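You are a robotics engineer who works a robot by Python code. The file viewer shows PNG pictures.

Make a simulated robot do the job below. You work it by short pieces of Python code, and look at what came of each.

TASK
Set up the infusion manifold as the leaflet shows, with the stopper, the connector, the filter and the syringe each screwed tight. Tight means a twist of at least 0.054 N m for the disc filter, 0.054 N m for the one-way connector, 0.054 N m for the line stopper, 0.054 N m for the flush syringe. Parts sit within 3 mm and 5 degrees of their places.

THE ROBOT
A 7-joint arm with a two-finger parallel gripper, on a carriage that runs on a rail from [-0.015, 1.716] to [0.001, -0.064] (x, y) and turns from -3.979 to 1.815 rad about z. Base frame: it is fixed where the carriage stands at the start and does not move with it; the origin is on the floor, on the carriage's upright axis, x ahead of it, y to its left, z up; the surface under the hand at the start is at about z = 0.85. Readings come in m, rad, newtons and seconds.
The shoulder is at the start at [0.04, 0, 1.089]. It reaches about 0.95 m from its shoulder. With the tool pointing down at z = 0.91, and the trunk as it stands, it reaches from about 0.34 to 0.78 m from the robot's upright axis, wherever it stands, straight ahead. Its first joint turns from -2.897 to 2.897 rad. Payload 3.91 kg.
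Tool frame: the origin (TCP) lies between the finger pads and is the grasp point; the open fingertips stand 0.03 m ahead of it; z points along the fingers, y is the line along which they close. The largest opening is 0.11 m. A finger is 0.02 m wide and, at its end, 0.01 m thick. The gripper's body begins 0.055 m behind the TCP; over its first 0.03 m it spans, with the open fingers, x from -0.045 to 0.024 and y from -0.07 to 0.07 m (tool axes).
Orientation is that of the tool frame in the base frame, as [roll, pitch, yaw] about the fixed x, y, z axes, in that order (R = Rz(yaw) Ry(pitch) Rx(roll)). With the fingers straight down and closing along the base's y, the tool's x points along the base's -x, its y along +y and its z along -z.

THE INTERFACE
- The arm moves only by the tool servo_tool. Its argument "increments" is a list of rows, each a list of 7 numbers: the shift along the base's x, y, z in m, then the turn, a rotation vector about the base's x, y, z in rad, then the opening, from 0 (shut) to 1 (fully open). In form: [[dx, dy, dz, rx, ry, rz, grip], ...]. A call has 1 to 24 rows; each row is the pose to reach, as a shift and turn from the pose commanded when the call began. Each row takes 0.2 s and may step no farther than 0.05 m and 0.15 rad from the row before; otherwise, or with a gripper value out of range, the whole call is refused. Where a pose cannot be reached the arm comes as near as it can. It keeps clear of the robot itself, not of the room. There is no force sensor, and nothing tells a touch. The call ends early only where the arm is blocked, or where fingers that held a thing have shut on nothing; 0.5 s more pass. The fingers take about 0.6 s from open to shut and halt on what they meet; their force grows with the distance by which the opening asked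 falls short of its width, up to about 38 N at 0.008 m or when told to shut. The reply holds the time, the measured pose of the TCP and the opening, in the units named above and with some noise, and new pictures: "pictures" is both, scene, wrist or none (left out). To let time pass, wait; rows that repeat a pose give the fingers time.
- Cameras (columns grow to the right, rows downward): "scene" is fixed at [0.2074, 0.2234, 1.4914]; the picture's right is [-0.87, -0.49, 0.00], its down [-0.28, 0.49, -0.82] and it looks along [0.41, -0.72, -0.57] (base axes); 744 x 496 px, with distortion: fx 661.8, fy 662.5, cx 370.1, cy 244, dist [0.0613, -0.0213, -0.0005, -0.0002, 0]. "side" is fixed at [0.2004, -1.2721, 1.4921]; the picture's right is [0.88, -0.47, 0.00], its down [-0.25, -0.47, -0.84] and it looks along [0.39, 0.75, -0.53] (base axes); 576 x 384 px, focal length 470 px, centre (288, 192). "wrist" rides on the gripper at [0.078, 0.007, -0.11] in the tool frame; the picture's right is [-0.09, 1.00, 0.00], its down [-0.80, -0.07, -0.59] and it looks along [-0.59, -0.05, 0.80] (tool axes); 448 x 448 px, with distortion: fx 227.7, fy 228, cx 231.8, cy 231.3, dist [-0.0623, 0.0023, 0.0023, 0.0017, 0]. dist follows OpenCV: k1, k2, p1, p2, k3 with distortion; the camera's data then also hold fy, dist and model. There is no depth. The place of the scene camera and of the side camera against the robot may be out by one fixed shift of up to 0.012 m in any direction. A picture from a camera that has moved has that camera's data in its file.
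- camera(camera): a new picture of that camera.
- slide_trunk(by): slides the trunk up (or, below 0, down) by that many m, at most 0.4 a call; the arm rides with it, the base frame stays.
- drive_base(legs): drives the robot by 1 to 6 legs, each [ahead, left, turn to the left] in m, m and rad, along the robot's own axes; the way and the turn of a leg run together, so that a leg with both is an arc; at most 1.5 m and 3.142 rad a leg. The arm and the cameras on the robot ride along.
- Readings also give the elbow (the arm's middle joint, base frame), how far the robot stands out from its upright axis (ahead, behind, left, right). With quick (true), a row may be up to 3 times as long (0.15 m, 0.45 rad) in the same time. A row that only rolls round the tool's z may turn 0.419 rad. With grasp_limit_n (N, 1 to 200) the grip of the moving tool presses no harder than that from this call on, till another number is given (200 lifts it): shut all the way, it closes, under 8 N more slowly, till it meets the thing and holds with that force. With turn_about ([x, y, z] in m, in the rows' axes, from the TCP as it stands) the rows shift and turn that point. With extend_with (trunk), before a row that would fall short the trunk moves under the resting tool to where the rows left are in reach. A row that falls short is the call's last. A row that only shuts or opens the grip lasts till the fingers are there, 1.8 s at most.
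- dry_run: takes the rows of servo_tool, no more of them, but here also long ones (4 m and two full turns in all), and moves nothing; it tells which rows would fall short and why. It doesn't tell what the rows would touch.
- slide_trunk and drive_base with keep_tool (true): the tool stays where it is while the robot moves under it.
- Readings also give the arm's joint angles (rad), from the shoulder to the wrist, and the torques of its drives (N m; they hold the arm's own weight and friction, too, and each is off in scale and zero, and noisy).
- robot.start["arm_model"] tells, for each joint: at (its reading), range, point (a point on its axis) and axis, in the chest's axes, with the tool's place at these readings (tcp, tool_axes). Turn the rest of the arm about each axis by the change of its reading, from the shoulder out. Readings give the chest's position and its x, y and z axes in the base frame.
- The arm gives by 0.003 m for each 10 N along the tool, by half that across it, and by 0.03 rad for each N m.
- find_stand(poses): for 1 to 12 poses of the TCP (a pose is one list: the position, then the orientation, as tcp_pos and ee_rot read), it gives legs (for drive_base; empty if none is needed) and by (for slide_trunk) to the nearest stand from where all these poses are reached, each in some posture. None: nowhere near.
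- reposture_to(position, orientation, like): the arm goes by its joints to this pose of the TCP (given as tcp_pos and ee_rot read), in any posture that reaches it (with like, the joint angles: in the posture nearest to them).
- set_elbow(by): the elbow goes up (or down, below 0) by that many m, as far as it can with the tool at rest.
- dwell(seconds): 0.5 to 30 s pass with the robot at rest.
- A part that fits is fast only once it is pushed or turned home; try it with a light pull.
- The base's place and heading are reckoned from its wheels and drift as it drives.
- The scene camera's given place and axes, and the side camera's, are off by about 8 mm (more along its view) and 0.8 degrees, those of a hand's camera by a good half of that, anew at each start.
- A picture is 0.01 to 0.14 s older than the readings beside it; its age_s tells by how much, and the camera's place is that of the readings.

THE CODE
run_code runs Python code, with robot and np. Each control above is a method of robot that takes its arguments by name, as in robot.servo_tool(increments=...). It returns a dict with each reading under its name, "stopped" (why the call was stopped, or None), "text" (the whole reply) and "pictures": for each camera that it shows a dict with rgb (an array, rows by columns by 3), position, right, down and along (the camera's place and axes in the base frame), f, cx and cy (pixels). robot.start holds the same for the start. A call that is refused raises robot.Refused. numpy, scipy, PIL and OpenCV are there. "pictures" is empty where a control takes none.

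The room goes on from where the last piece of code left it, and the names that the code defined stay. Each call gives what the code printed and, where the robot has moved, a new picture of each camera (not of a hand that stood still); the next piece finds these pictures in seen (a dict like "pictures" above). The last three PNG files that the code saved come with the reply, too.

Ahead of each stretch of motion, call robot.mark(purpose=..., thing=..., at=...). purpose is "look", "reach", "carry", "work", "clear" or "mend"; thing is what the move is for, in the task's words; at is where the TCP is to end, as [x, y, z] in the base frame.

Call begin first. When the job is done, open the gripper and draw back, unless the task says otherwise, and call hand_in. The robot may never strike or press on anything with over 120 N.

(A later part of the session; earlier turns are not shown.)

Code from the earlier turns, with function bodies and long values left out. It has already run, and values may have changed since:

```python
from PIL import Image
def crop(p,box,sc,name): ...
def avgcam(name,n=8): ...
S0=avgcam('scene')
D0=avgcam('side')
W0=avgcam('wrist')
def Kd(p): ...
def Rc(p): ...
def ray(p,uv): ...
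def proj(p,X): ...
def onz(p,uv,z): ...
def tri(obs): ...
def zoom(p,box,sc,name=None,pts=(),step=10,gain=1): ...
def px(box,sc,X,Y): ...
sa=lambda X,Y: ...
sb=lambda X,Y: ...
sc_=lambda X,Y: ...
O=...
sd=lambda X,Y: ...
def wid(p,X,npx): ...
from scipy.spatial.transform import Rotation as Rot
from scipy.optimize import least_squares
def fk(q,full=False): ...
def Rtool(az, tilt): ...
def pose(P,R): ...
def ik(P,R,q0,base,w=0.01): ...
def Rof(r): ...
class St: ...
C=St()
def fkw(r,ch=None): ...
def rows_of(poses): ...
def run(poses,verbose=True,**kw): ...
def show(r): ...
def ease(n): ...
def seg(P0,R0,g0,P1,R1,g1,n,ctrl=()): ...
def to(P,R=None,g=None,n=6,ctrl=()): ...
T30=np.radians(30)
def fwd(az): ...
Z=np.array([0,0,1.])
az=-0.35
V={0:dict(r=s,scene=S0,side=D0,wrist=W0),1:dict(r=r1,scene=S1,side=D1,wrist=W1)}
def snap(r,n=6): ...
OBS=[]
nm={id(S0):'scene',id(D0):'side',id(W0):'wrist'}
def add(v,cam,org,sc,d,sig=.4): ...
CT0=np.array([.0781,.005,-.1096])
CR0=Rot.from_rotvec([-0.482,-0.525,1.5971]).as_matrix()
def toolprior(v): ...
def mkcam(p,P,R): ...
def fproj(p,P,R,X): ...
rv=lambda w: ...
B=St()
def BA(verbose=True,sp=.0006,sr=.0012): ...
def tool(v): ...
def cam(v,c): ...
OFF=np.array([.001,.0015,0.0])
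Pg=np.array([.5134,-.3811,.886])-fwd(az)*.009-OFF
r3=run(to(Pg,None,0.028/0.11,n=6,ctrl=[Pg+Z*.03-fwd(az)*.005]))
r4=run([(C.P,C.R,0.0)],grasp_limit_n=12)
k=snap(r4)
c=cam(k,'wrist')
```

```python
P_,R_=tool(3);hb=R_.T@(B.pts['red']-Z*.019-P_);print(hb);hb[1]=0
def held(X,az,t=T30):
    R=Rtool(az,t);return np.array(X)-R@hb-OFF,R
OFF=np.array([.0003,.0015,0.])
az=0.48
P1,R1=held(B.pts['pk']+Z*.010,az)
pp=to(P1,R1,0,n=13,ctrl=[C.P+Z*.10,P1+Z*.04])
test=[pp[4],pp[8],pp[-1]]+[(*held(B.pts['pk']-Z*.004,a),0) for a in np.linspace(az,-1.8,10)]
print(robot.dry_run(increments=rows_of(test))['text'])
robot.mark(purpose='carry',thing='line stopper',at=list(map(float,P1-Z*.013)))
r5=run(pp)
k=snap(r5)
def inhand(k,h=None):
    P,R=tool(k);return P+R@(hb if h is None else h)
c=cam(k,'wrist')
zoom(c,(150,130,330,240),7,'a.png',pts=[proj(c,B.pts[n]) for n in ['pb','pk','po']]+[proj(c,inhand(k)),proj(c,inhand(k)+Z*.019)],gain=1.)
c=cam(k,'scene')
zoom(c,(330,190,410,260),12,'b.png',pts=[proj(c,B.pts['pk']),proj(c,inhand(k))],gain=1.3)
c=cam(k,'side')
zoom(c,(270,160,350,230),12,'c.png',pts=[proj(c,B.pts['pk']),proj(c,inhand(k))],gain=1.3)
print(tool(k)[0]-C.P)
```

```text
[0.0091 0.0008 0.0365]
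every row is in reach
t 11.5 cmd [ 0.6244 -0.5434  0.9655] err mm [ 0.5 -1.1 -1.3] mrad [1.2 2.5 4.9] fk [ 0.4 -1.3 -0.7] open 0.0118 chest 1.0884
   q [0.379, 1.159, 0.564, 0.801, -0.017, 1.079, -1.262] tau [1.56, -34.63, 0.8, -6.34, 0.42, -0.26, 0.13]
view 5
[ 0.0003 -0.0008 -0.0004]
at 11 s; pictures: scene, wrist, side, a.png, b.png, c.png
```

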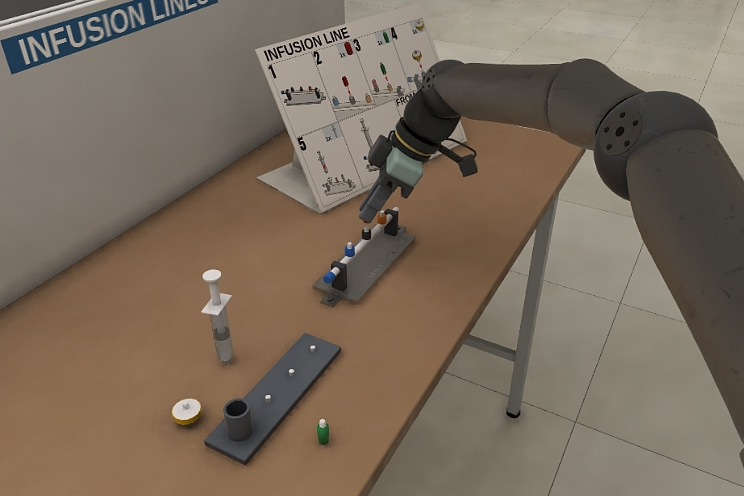

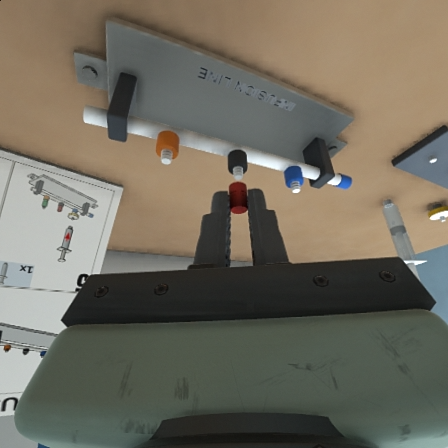

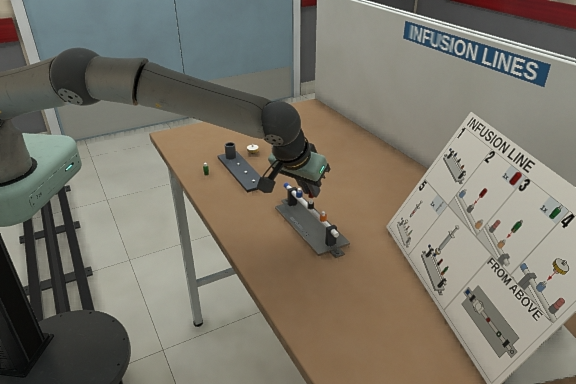

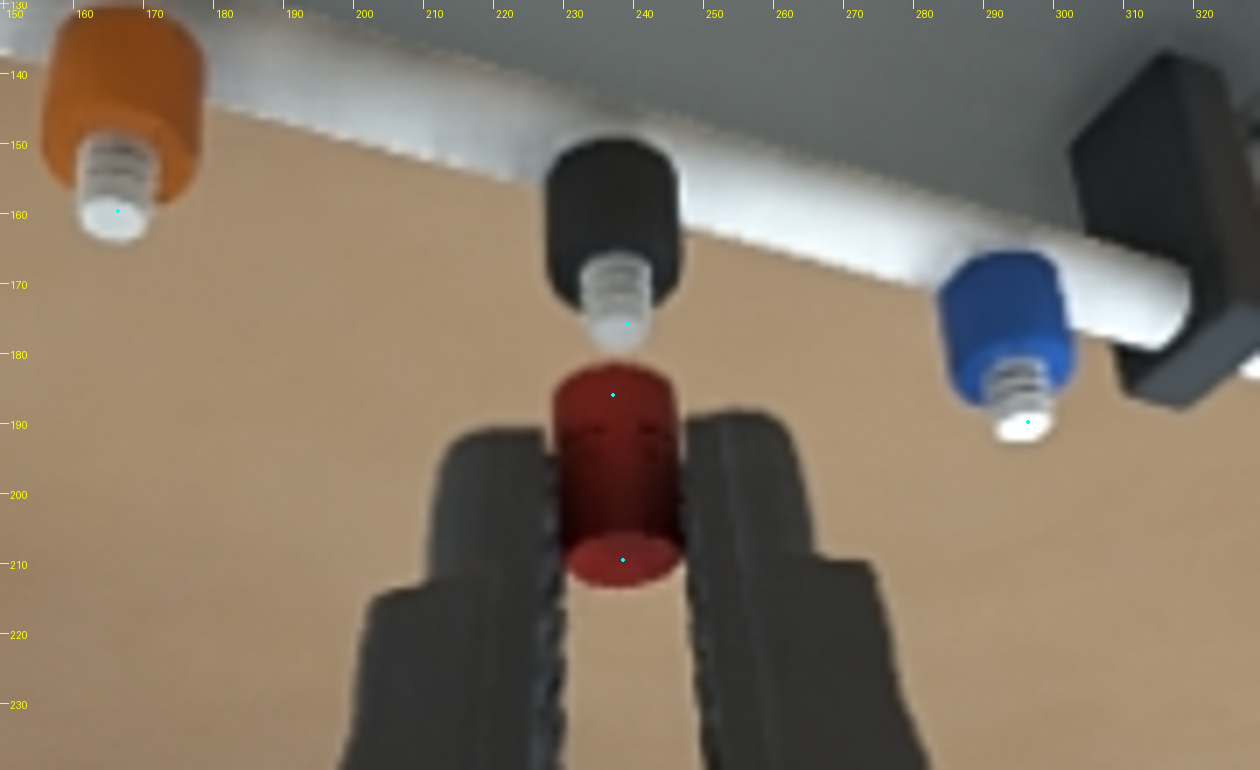

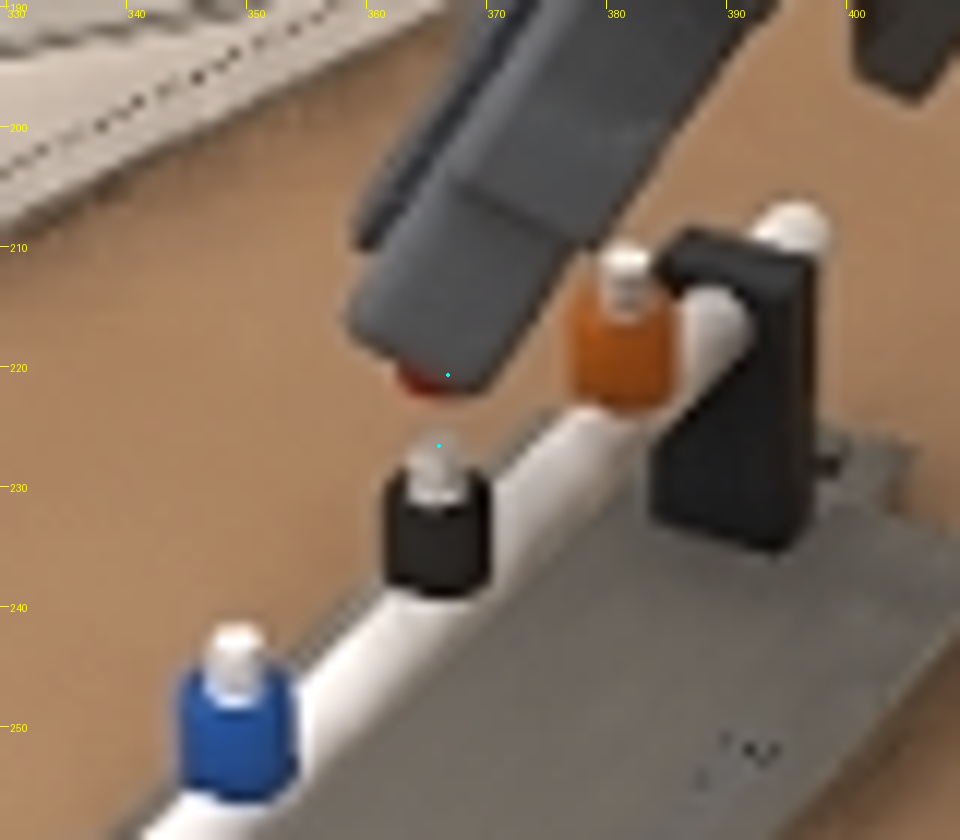

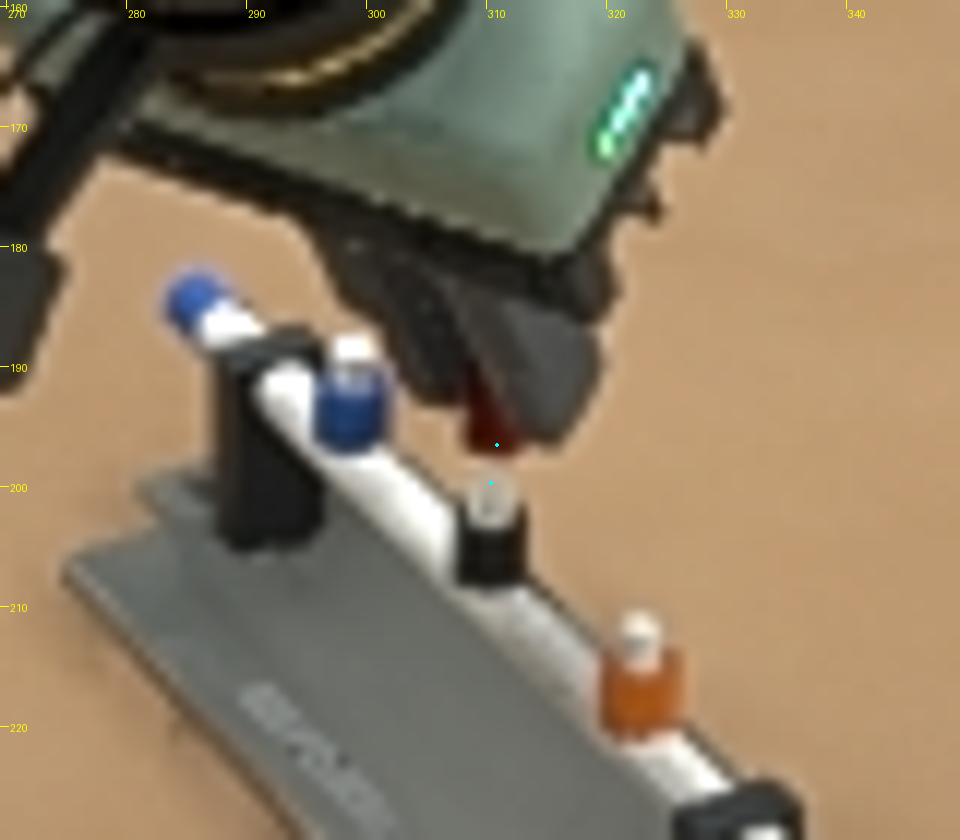

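```python
add(5,'wrist',(150,130),7,{'po':(113,218),'pk':(618,331),'pb':(1023,427)},.3)
BA()
def circ(X,r,n=24): 
    a=np.linspace(0,2*np.pi,n,endpoint=False);return np.array(X)+r*np.c_[np.cos(a),np.sin(a),0*a]
c=cam(5,'wrist')
pts=[]
for n in ['pb','pk','po']:
    X=B.pts[n]
    for dz,rr in [(0,.0031),(-.007,.0031),(-.007,.007)]: pts+=list(proj(c,circ(X+Z*dz,rr)))
pts+=list(proj(c,circ(inhand(5),.006)))+list(proj(c,circ(inhand(5)+Z*.019,.006)))
zoom(c,(150,125,260,220),11,'a.png',pts=pts,gain=1.2)
zoom(c,(320,100,448,280),7,'b.png',pts=[proj(c,B.pts[n]) for n in B.pts],gain=1.2)
print('part-port',inhand(5)-B.pts['pk'],'tool-cmd',tool(5)[0]-C.P)
P_,R_=tool(3);print(R_.T@(B.pts['red']-Z*.019-P_))
```

```text
rms 0.4354681387226049
wrist [ 0.9 -2.4 -1.4  3.5 -2.7 -3.1] [0.4 0.2 0.9 1.1 2.2 1.7]
fixed [ -3.1 -10.6 -12.9  -0.   -2.   -1.7  -1.9  -0.6  -6.7  -1.4   6.9   2.8] misc [-0.1 -0.2 -0.1 -0.5  0.7 -0.1  3.4  0.8 -4.9 -6.3]
view 0 [-0.  -0.   0.5 -0.5  0.5  0. ]
view 1 [ 0.2  0.3 -0.1 -0.2 -0.6  0.6]
view 2 [-0.  -0.1 -0.2  0.3 -0.  -0.3]
view 3 [ 0.  -0.2  0.   0.  -0.1 -0.2]
view 5 [-0.2  0.1 -0.2 -0.   0.   0. ]
cup [ 0.5917 -0.1637  0.8996] [1.  0.8 1.1]
filt [ 0.6637 -0.1546  0.8784] [1.7 1.3 2. ]
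filtdisc [ 0.6633 -0.1539  0.8689] [1.1 0.9 1.1]
green [ 0.5046 -0.2068  0.8833] [0.9 0.7 1.1]
pb [ 0.6346 -0.4856  0.9195] [0.8 0.6 0.8]
pin1 [ 0.5932 -0.3187  0.865 ] [0.9 0.6 0.9]
pin2 [ 0.5927 -0.2689  0.8651] [0.9 0.6 0.9]
pin3 [ 0.5924 -0.2187  0.8651] [0.9 0.7 0.9]
pk [ 0.6349 -0.5376  0.9194] [0.9 0.6 0.8]
po [ 0.6351 -0.5893  0.9197] [1.  0.6 0.9]
rackc1 [ 0.5644 -0.3432  0.8588] [0.9 0.5 0.9]
rackc2 [ 0.6224 -0.3429  0.8589] [1.  0.6 0.9]
rackc3 [ 0.5626 -0.1352  0.8576] [1.  0.8 1.2]
red [ 0.5141 -0.3813  0.8685] [0.8 0.5 0.9]
scr [ 0.6334 -0.4261  0.8539] [1.3 0.8 1. ]
syr [ 0.6878 -0.2529  0.9945] [1.  0.8 1. ]
part-port [-0.0013 -0.0017  0.0094] tool-cmd [ 0.0001 -0.0007 -0.0006]
[0.0088 0.0009 0.037 ]
at 11 s; pictures: a.png, b.png
```

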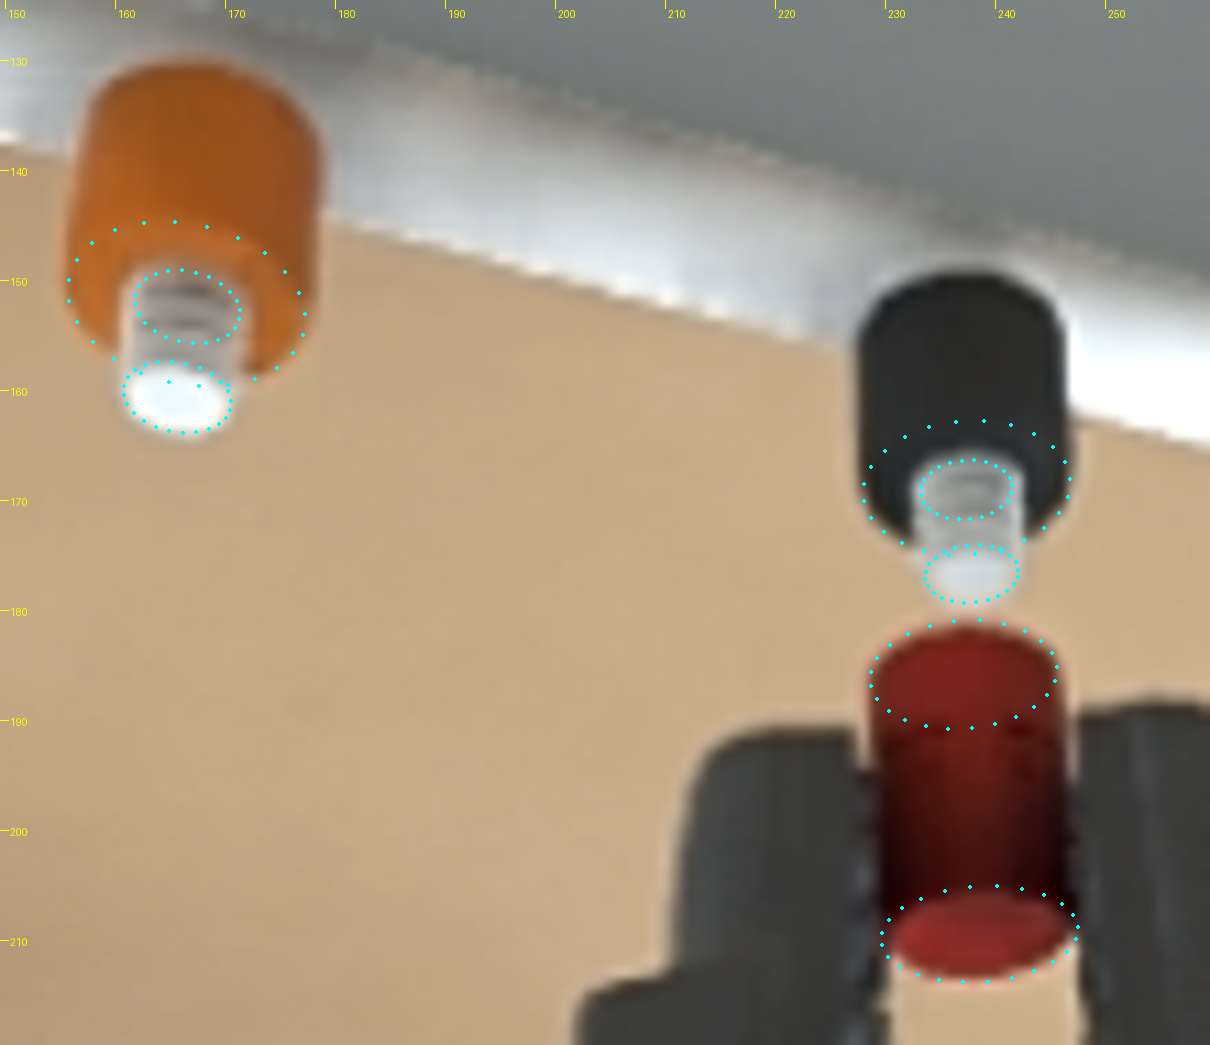

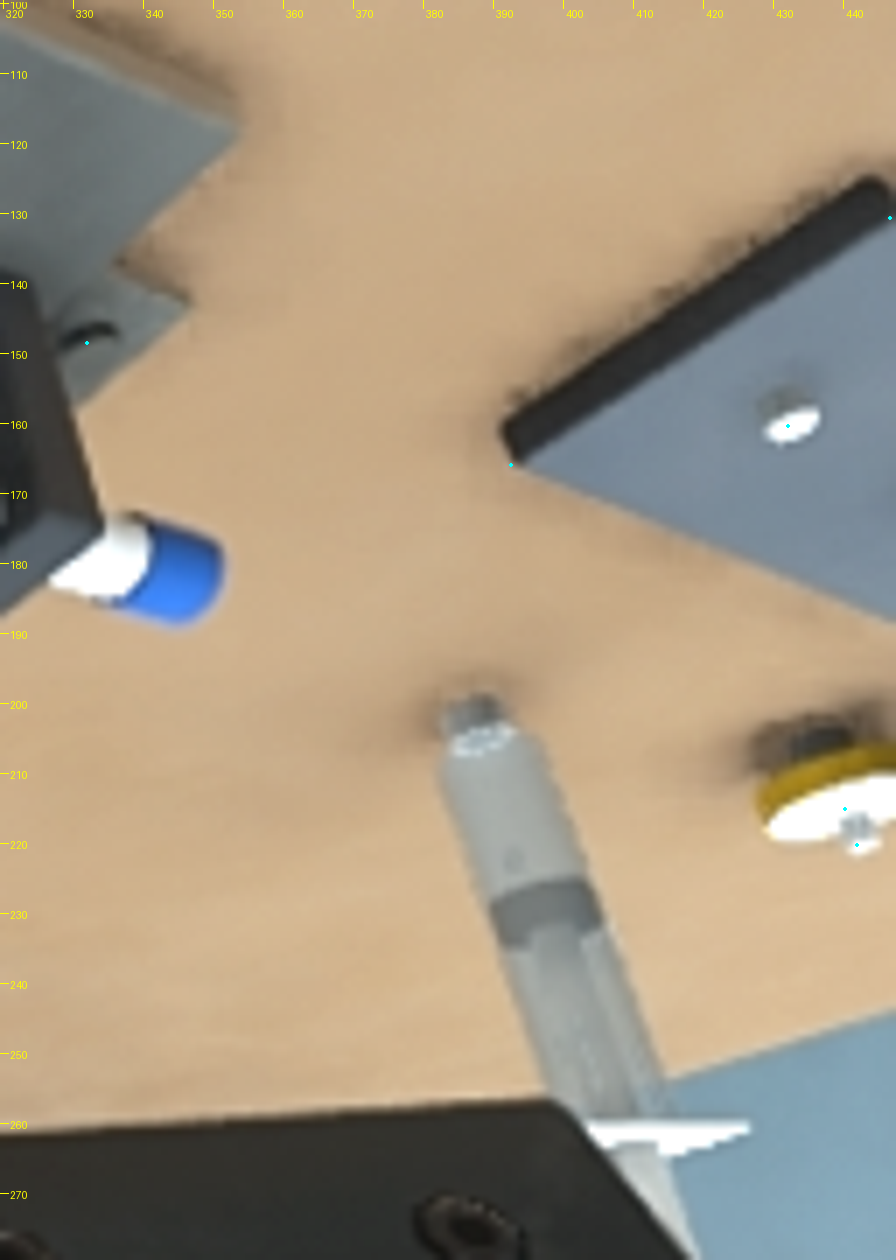

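```python
add(5,'wrist',(320,100),7,{'pin1':(792,424),'rackc2':(516,466),'filt':(863,846),'rackc1':(895,214)},.5)
BA(False)
hb=np.array([.0088,0,.0367])
print(inhand(5)-B.pts['pk'])
P1=C.P+[.0005,.0012,-.0135]
r6=run(to(P1,None,0,n=5,ctrl=[C.P+[.0007,.0016,-.004]]))
def look(r,port,h=.0185,rad=.006,box=(200,140,280,225),fixed=True):
    k=snap(r);c=cam(k,'wrist');X=B.pts[port] if isinstance(port,str) else port
    pts=list(proj(c,circ(X-Z*.007,.007)))+list(proj(c,circ(inhand(k),.006)))+list(proj(c,circ(inhand(k)+Z*h,rad)))
    a=zoom(c,box,10,None,gain=1.6);b=zoom(c,box,10,None,pts=pts,gain=1.6)
    im=Image.new('RGB',(a.width*2,a.height));im.paste(a,(0,0));im.paste(b,(a.width,0));im.save('a.png')
    if fixed:
        im=Image.new('RGB',(1200,600))
        for i,cn in enumerate(['scene','side']):
            c=cam(k,cn);u=proj(c,X).round().astype(int)
            im.paste(zoom(c,(u[0]-25,u[1]-30,u[0]+25,u[1]+20),12,None,gain=1.4),(600*i,0))
        im.save('b.png')
    print('part-port mm',((inhand(k)-X)*1e3).round(1),'tool-cmd',((tool(k)[0]-C.P)*1e3).round(1));return k
look(r6,'pk')
```

```text
[-0.0007 -0.0014  0.0092]
t 12.6 cmd [ 0.6249 -0.5422  0.952 ] err mm [-0.  -1.3  2.3] mrad [-2.3 -0.5  0.3] fk [ 0.8 -0.2  1.6] open 0.0118 chest 1.0885
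   q [0.382, 1.164, 0.564, 0.827, -0.017, 1.045, -1.267] tau [0.74, -29.8, 0.56, -4.85, 0.26, 0.39, 0.11]
view 6
part-port mm [-0.2 -1.  -1.8] tool-cmd [ 0.1 -1.3  1.8]
at 13 s; pictures: scene, wrist, side, a.png, b.png
```

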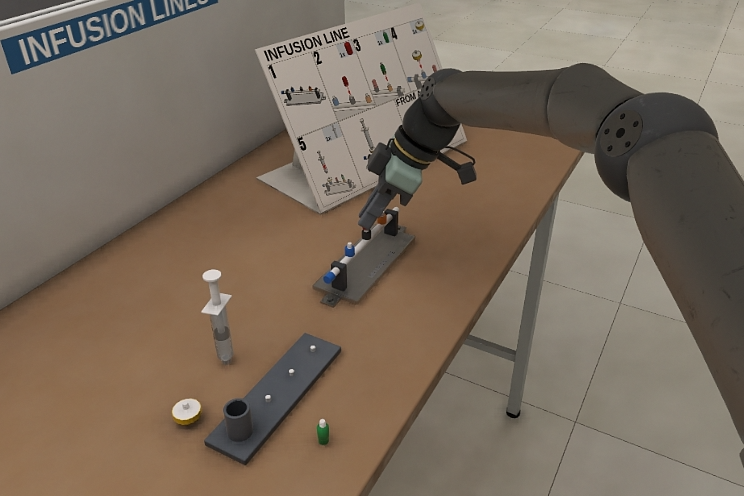

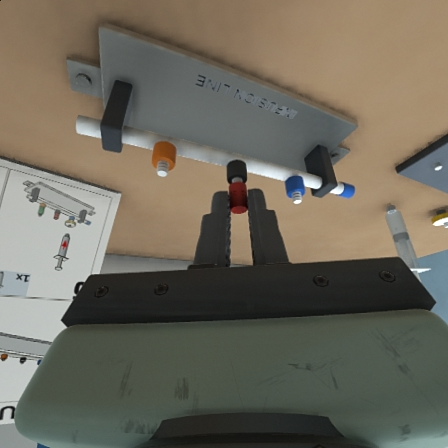

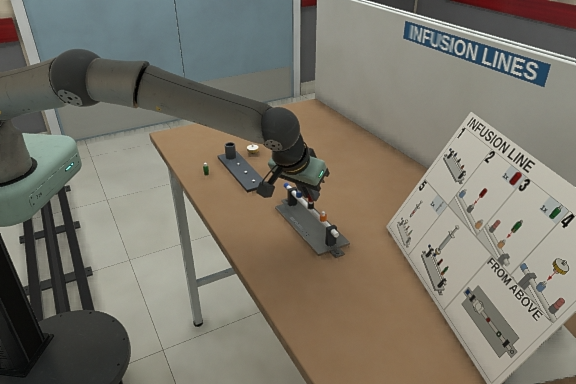

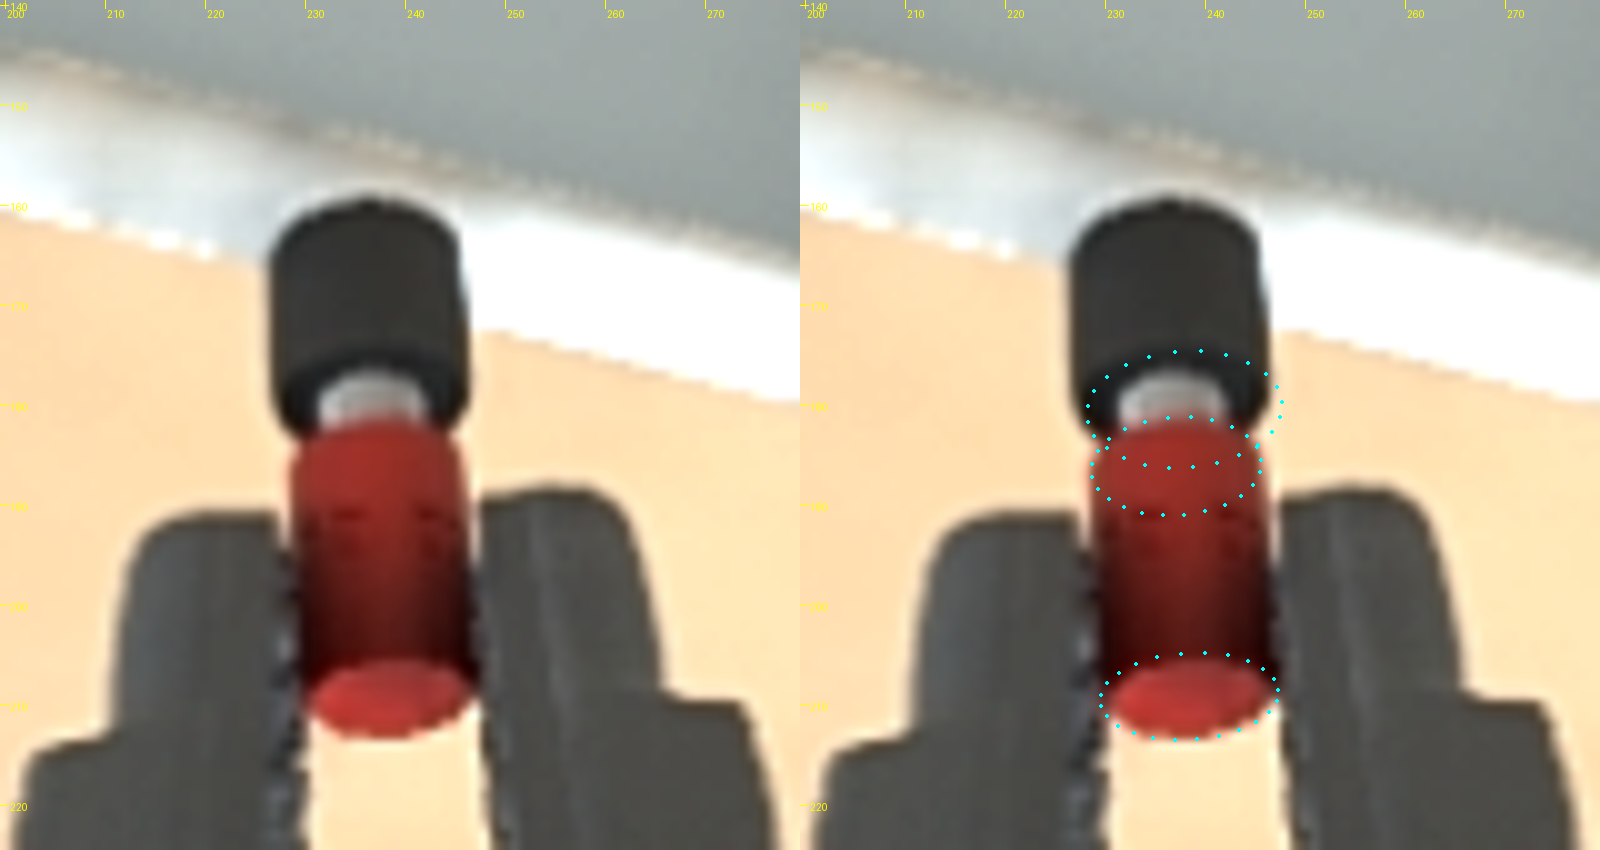

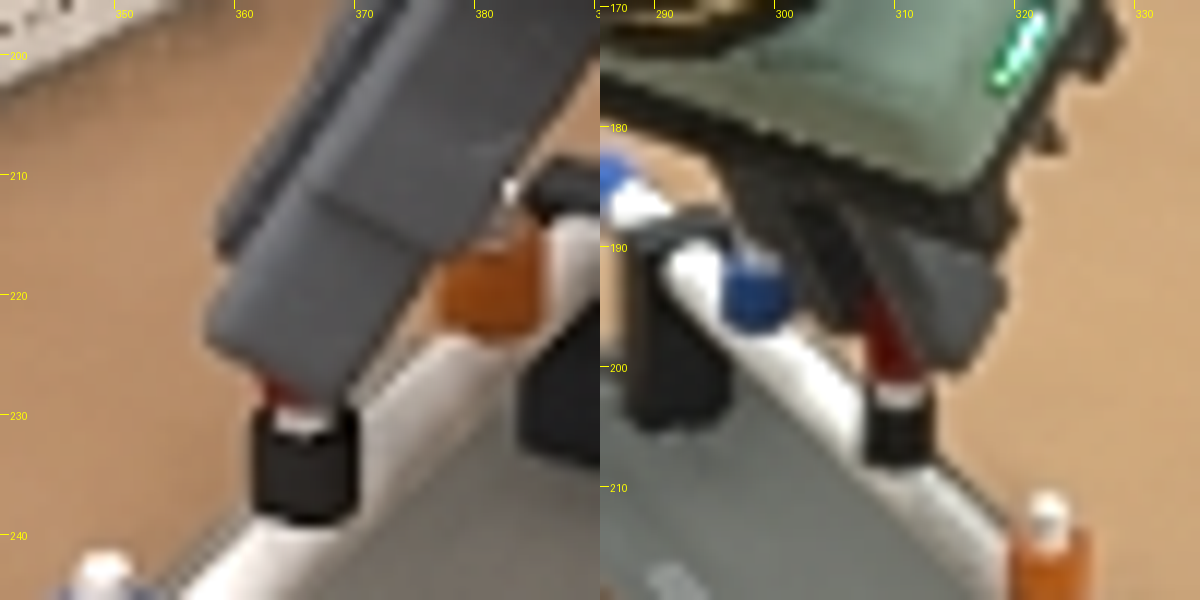

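```python
def trap(total,vmax=.135):
    n=int(np.ceil(abs(total)/vmax))+2;w=np.ones(n);w[0]=w[-1]=1/3
    if n>3: w[1]=w[-2]=2/3
    return np.cumsum(w)/w.sum()
def azof(R): return np.arctan2(R[1,1],R[0,1])-np.pi/2
def turn(da,dz,g=0,X=None,shift=(0,0),P0=None,R0=None):
    P0=C.P if P0 is None else P0;R0=C.R if R0 is None else R0
    X=P0+R0@hb if X is None else X
    return [(X+rv([0,0,da*u])@(P0-X)+np.r_[shift,dz]*u,rv([0,0,da*u])@R0,g) for u in trap(da)]
pp=turn(-2.26,-.001)
robot.mark(purpose='work',thing='line stopper',at=list(map(float,pp[-1][0])))
r7=run(pp)
look(r7,'pk')
```

```text
t 16.7 cmd [ 0.6367 -0.5268  0.951 ] err mm [-0.1 -0.4  2.7] mrad [-8.9  3.3  3.6] fk [-0.2 -0.8  1. ] open 0.0118 chest 1.0884
   q [-0.374, 1.206, -0.71, 0.812, 0.164, 1.065, 1.229] tau [0.99, -31.28, -5.64, -5.08, 0.0, 0.22, 0.12]
view 7
part-port mm [ 1.5 -1.3 -2.2] tool-cmd [ 1.9 -1.4  2.4]
at 17 s; pictures: scene, wrist, side, a.png, b.png
```

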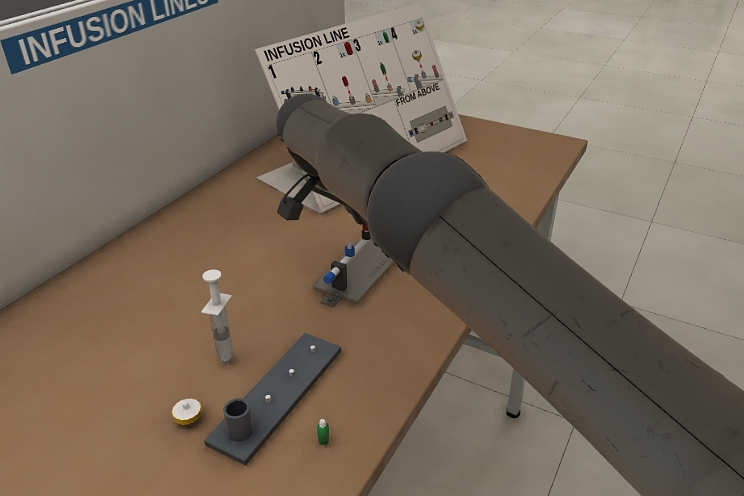

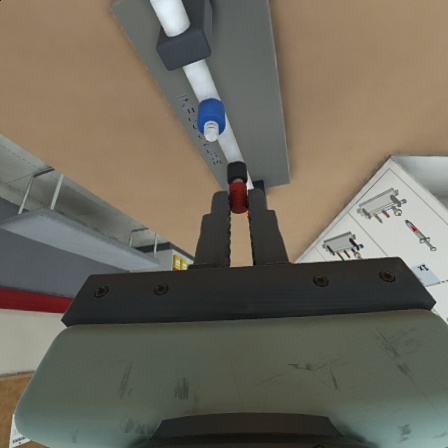

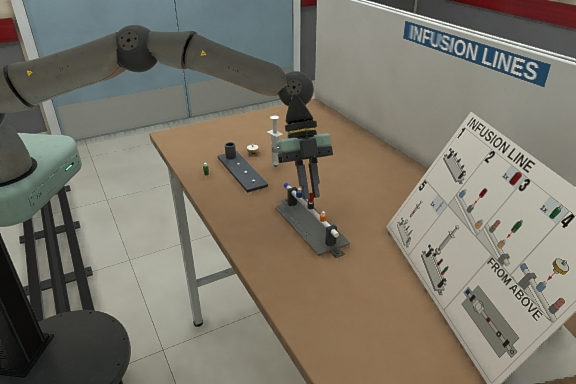

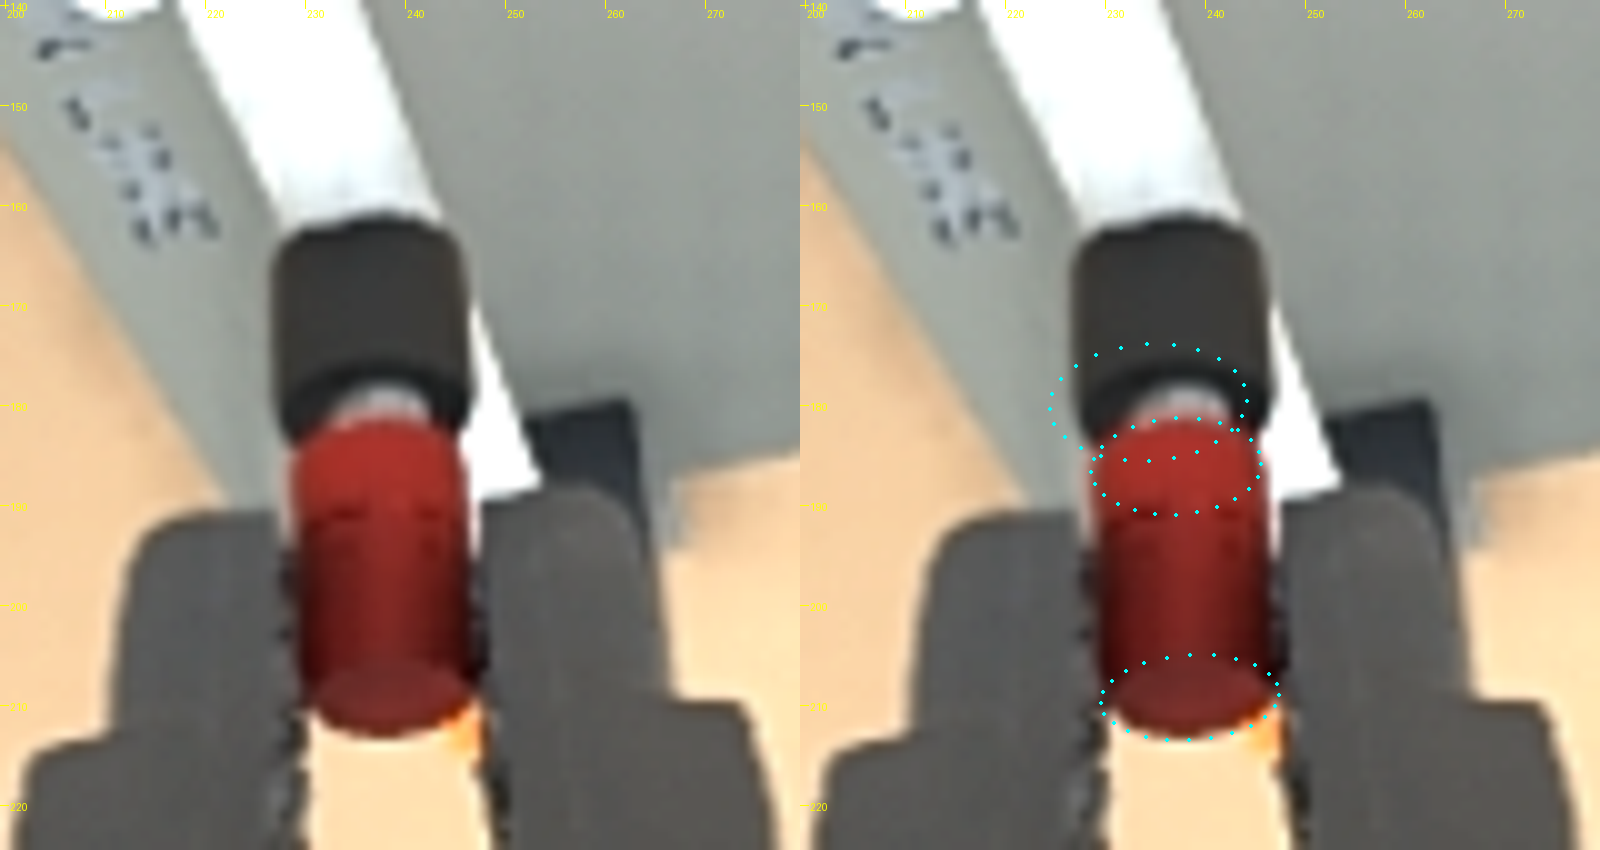

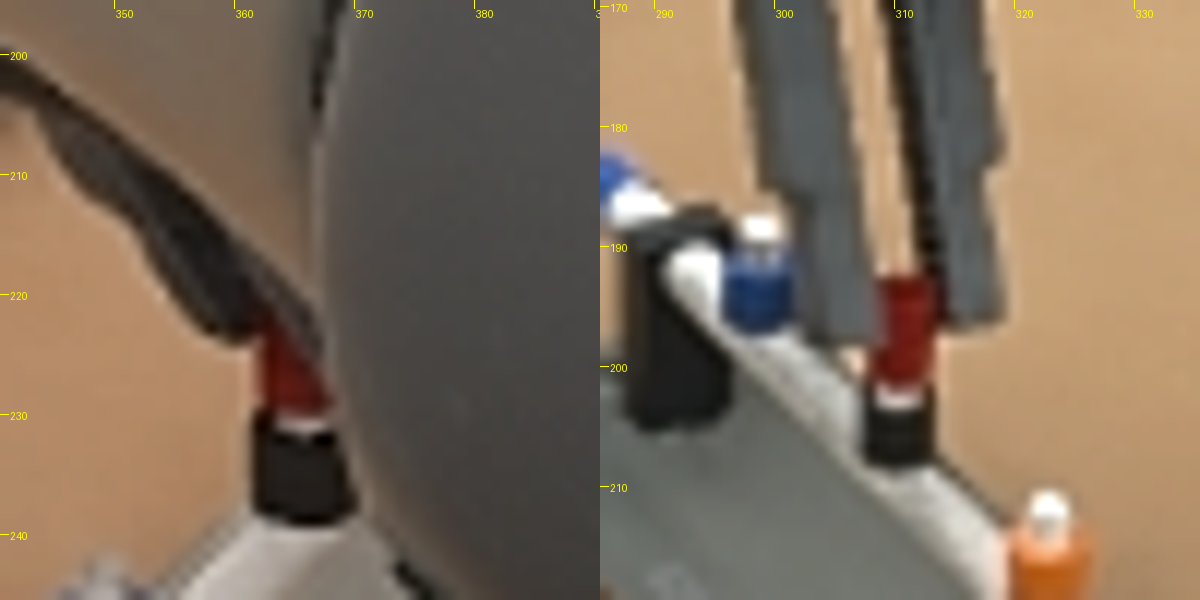

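```python
def regrip(da,dz,op,lim,shift=(0,0)):
    pp=[(C.P,C.R,op/.11)]+turn(da,dz,op/.11,shift=shift)
    run(pp)
    return run([(C.P,C.R,0)],grasp_limit_n=lim)
r8=regrip(2.26,.0008,.028,12)
k=look(r8,'pk');Image.open('a.png').save('c.png')
```

```text
t 21.4 cmd [ 0.6249 -0.5422  0.9518] err mm [-0.9 -0.5 -0.9] mrad [ 0.2 -1.5 -0.7] fk [-0.5  0.4  0.6] open 0.0276 chest 1.091
   q [0.384, 1.162, 0.557, 0.841, -0.007, 1.033, -1.276] tau [0.78, -33.7, 1.23, -6.52, 0.37, -0.11, 0.09]
t 23.0 cmd [ 0.6249 -0.5422  0.9518] err mm [-0.8 -1.2 -1.3] mrad [ 2.6 -0.2 -2.1] fk [-0.3 -1.1 -0. ] open 0.012 chest 1.091
   q [0.382, 1.168, 0.555, 0.829, -0.005, 1.04, -1.272] tau [0.43, -33.45, 0.81, -5.83, 0.52, 0.38, 0.17]
view 8
part-port mm [-1.  -0.8 -4.4] tool-cmd [-0.7 -1.3 -0.6]
at 23 s; pictures: scene, wrist, side, a.png, b.png, c.png
```

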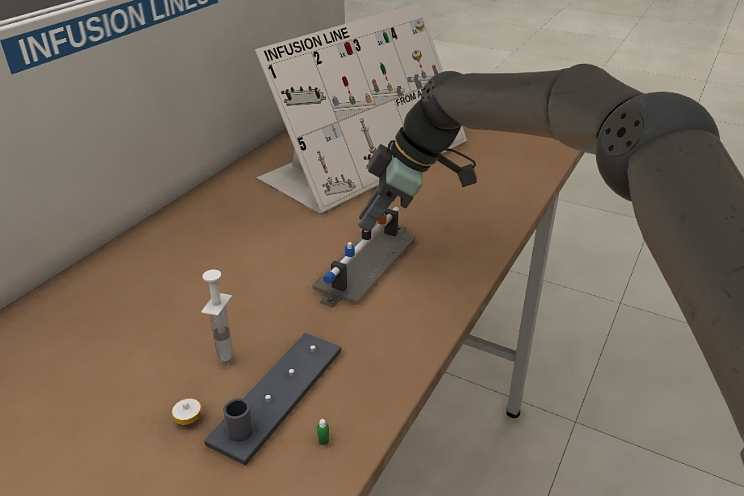

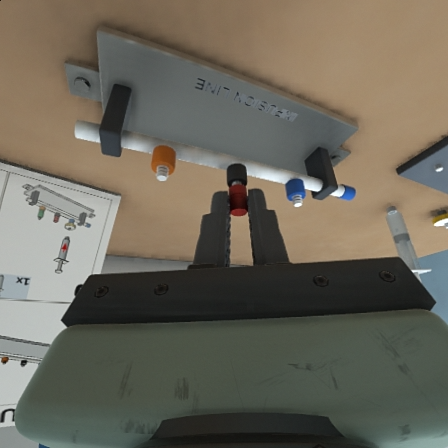

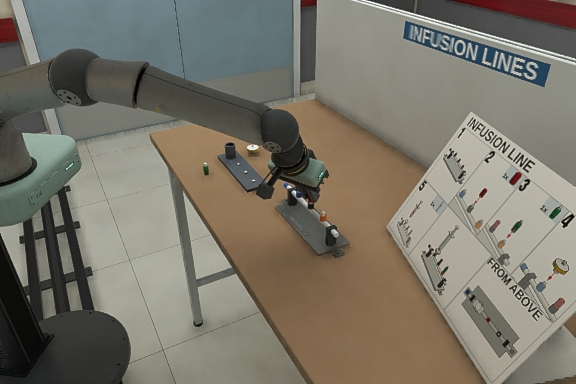

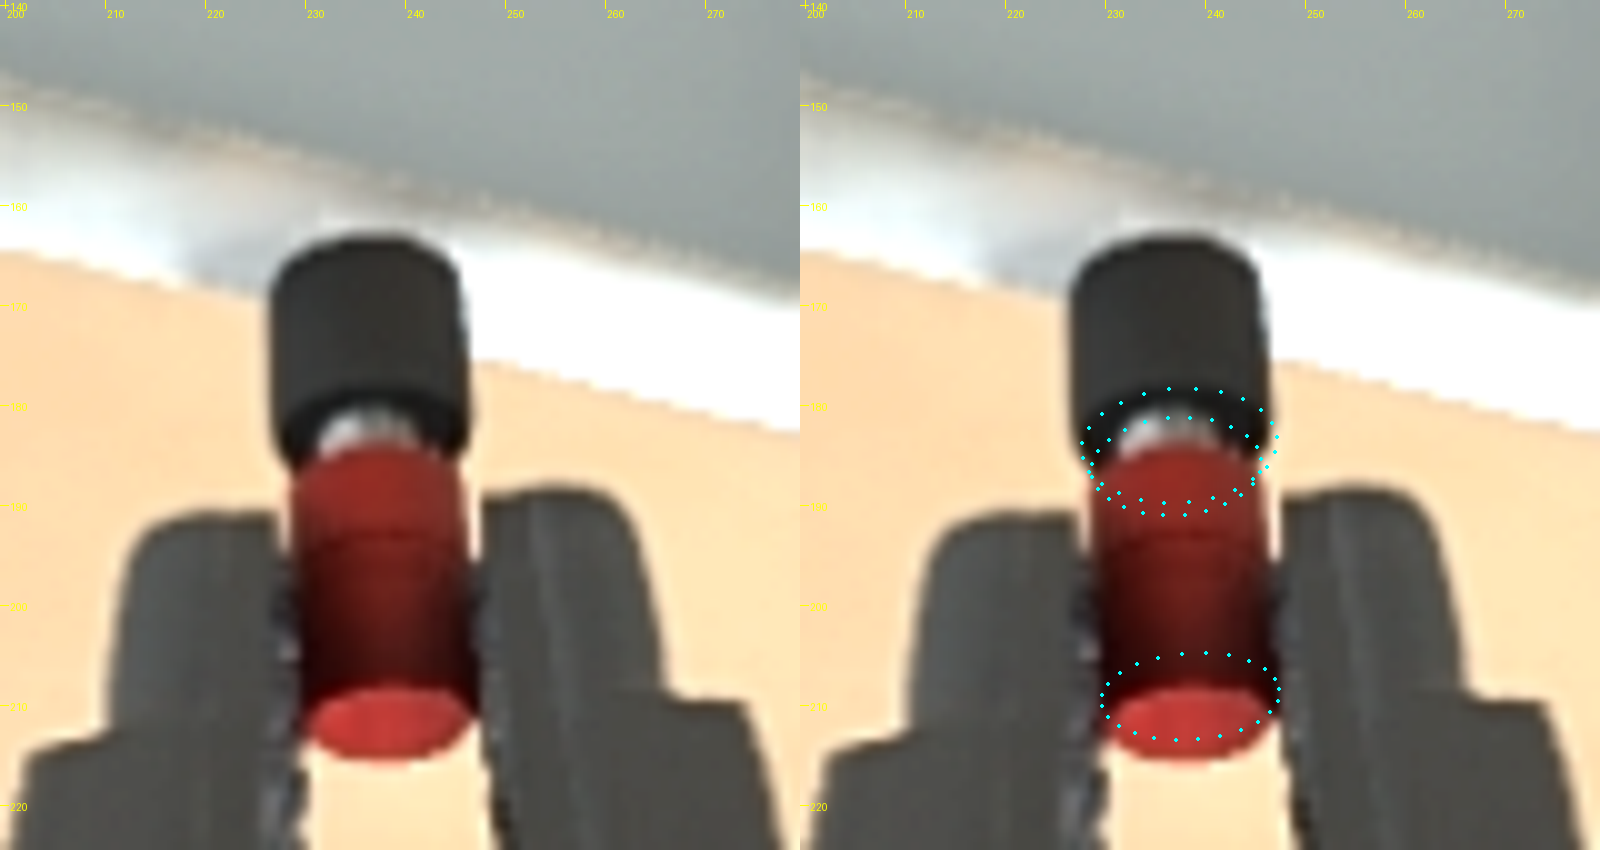

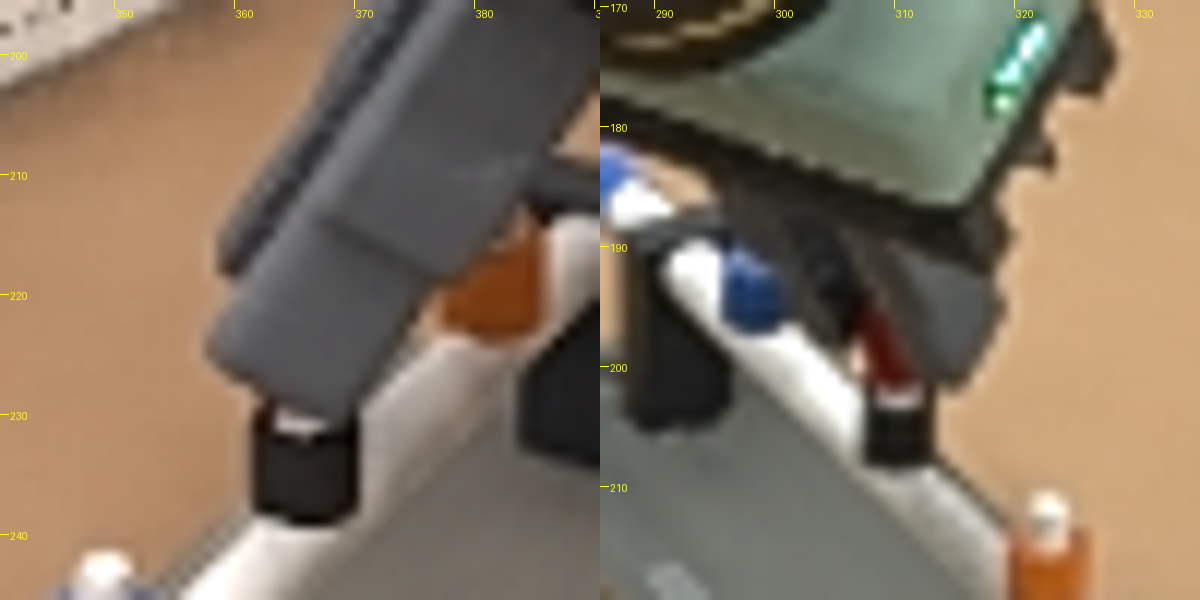

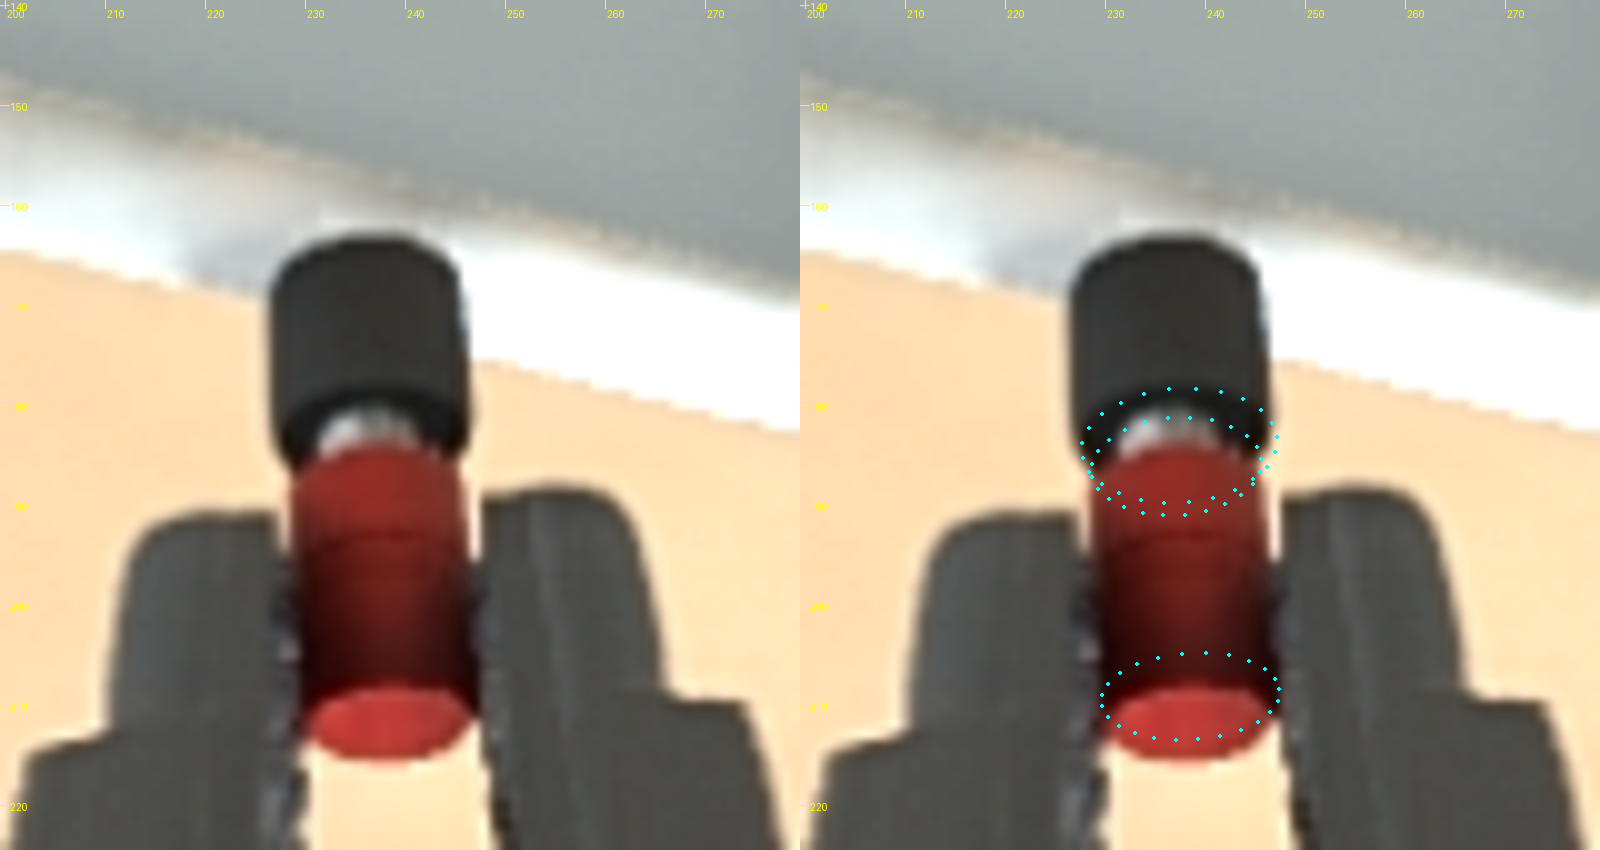

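```python
pp=turn(-2.26,-.0010)
r9=run(pp)
k=look(r9,'pk')
def strip(ks,box=(220,150,256,222),sc=10,gain=1.6,name='c.png'):
    ims=[zoom(V[k]['wrist'],box,sc,None,gain=gain) for k in ks]
    im=Image.new('RGB',(ims[0].width*len(ims),ims[0].height))
    for i,a in enumerate(ims): im.paste(a,(a.width*i,0))
    im.save(name)
strip([6,7,8,9])
```

```text
t 27.0 cmd [ 0.6367 -0.5268  0.9508] err mm [-0.2  0.3 -0.3] mrad [-5.3 -3.8  3.2] fk [-0.5 -0.3  0.2] open 0.0119 chest 1.0911
   q [-0.379, 1.208, -0.719, 0.824, 0.182, 1.052, 1.223] tau [1.88, -33.61, -6.67, -5.07, -0.45, 0.63, 0.12]
view 9
part-port mm [ 1.6 -1.2 -5.6] tool-cmd [ 1.8 -1.4 -0.8]
at 27 s; pictures: scene, wrist, side, a.png, b.png, c.png
```

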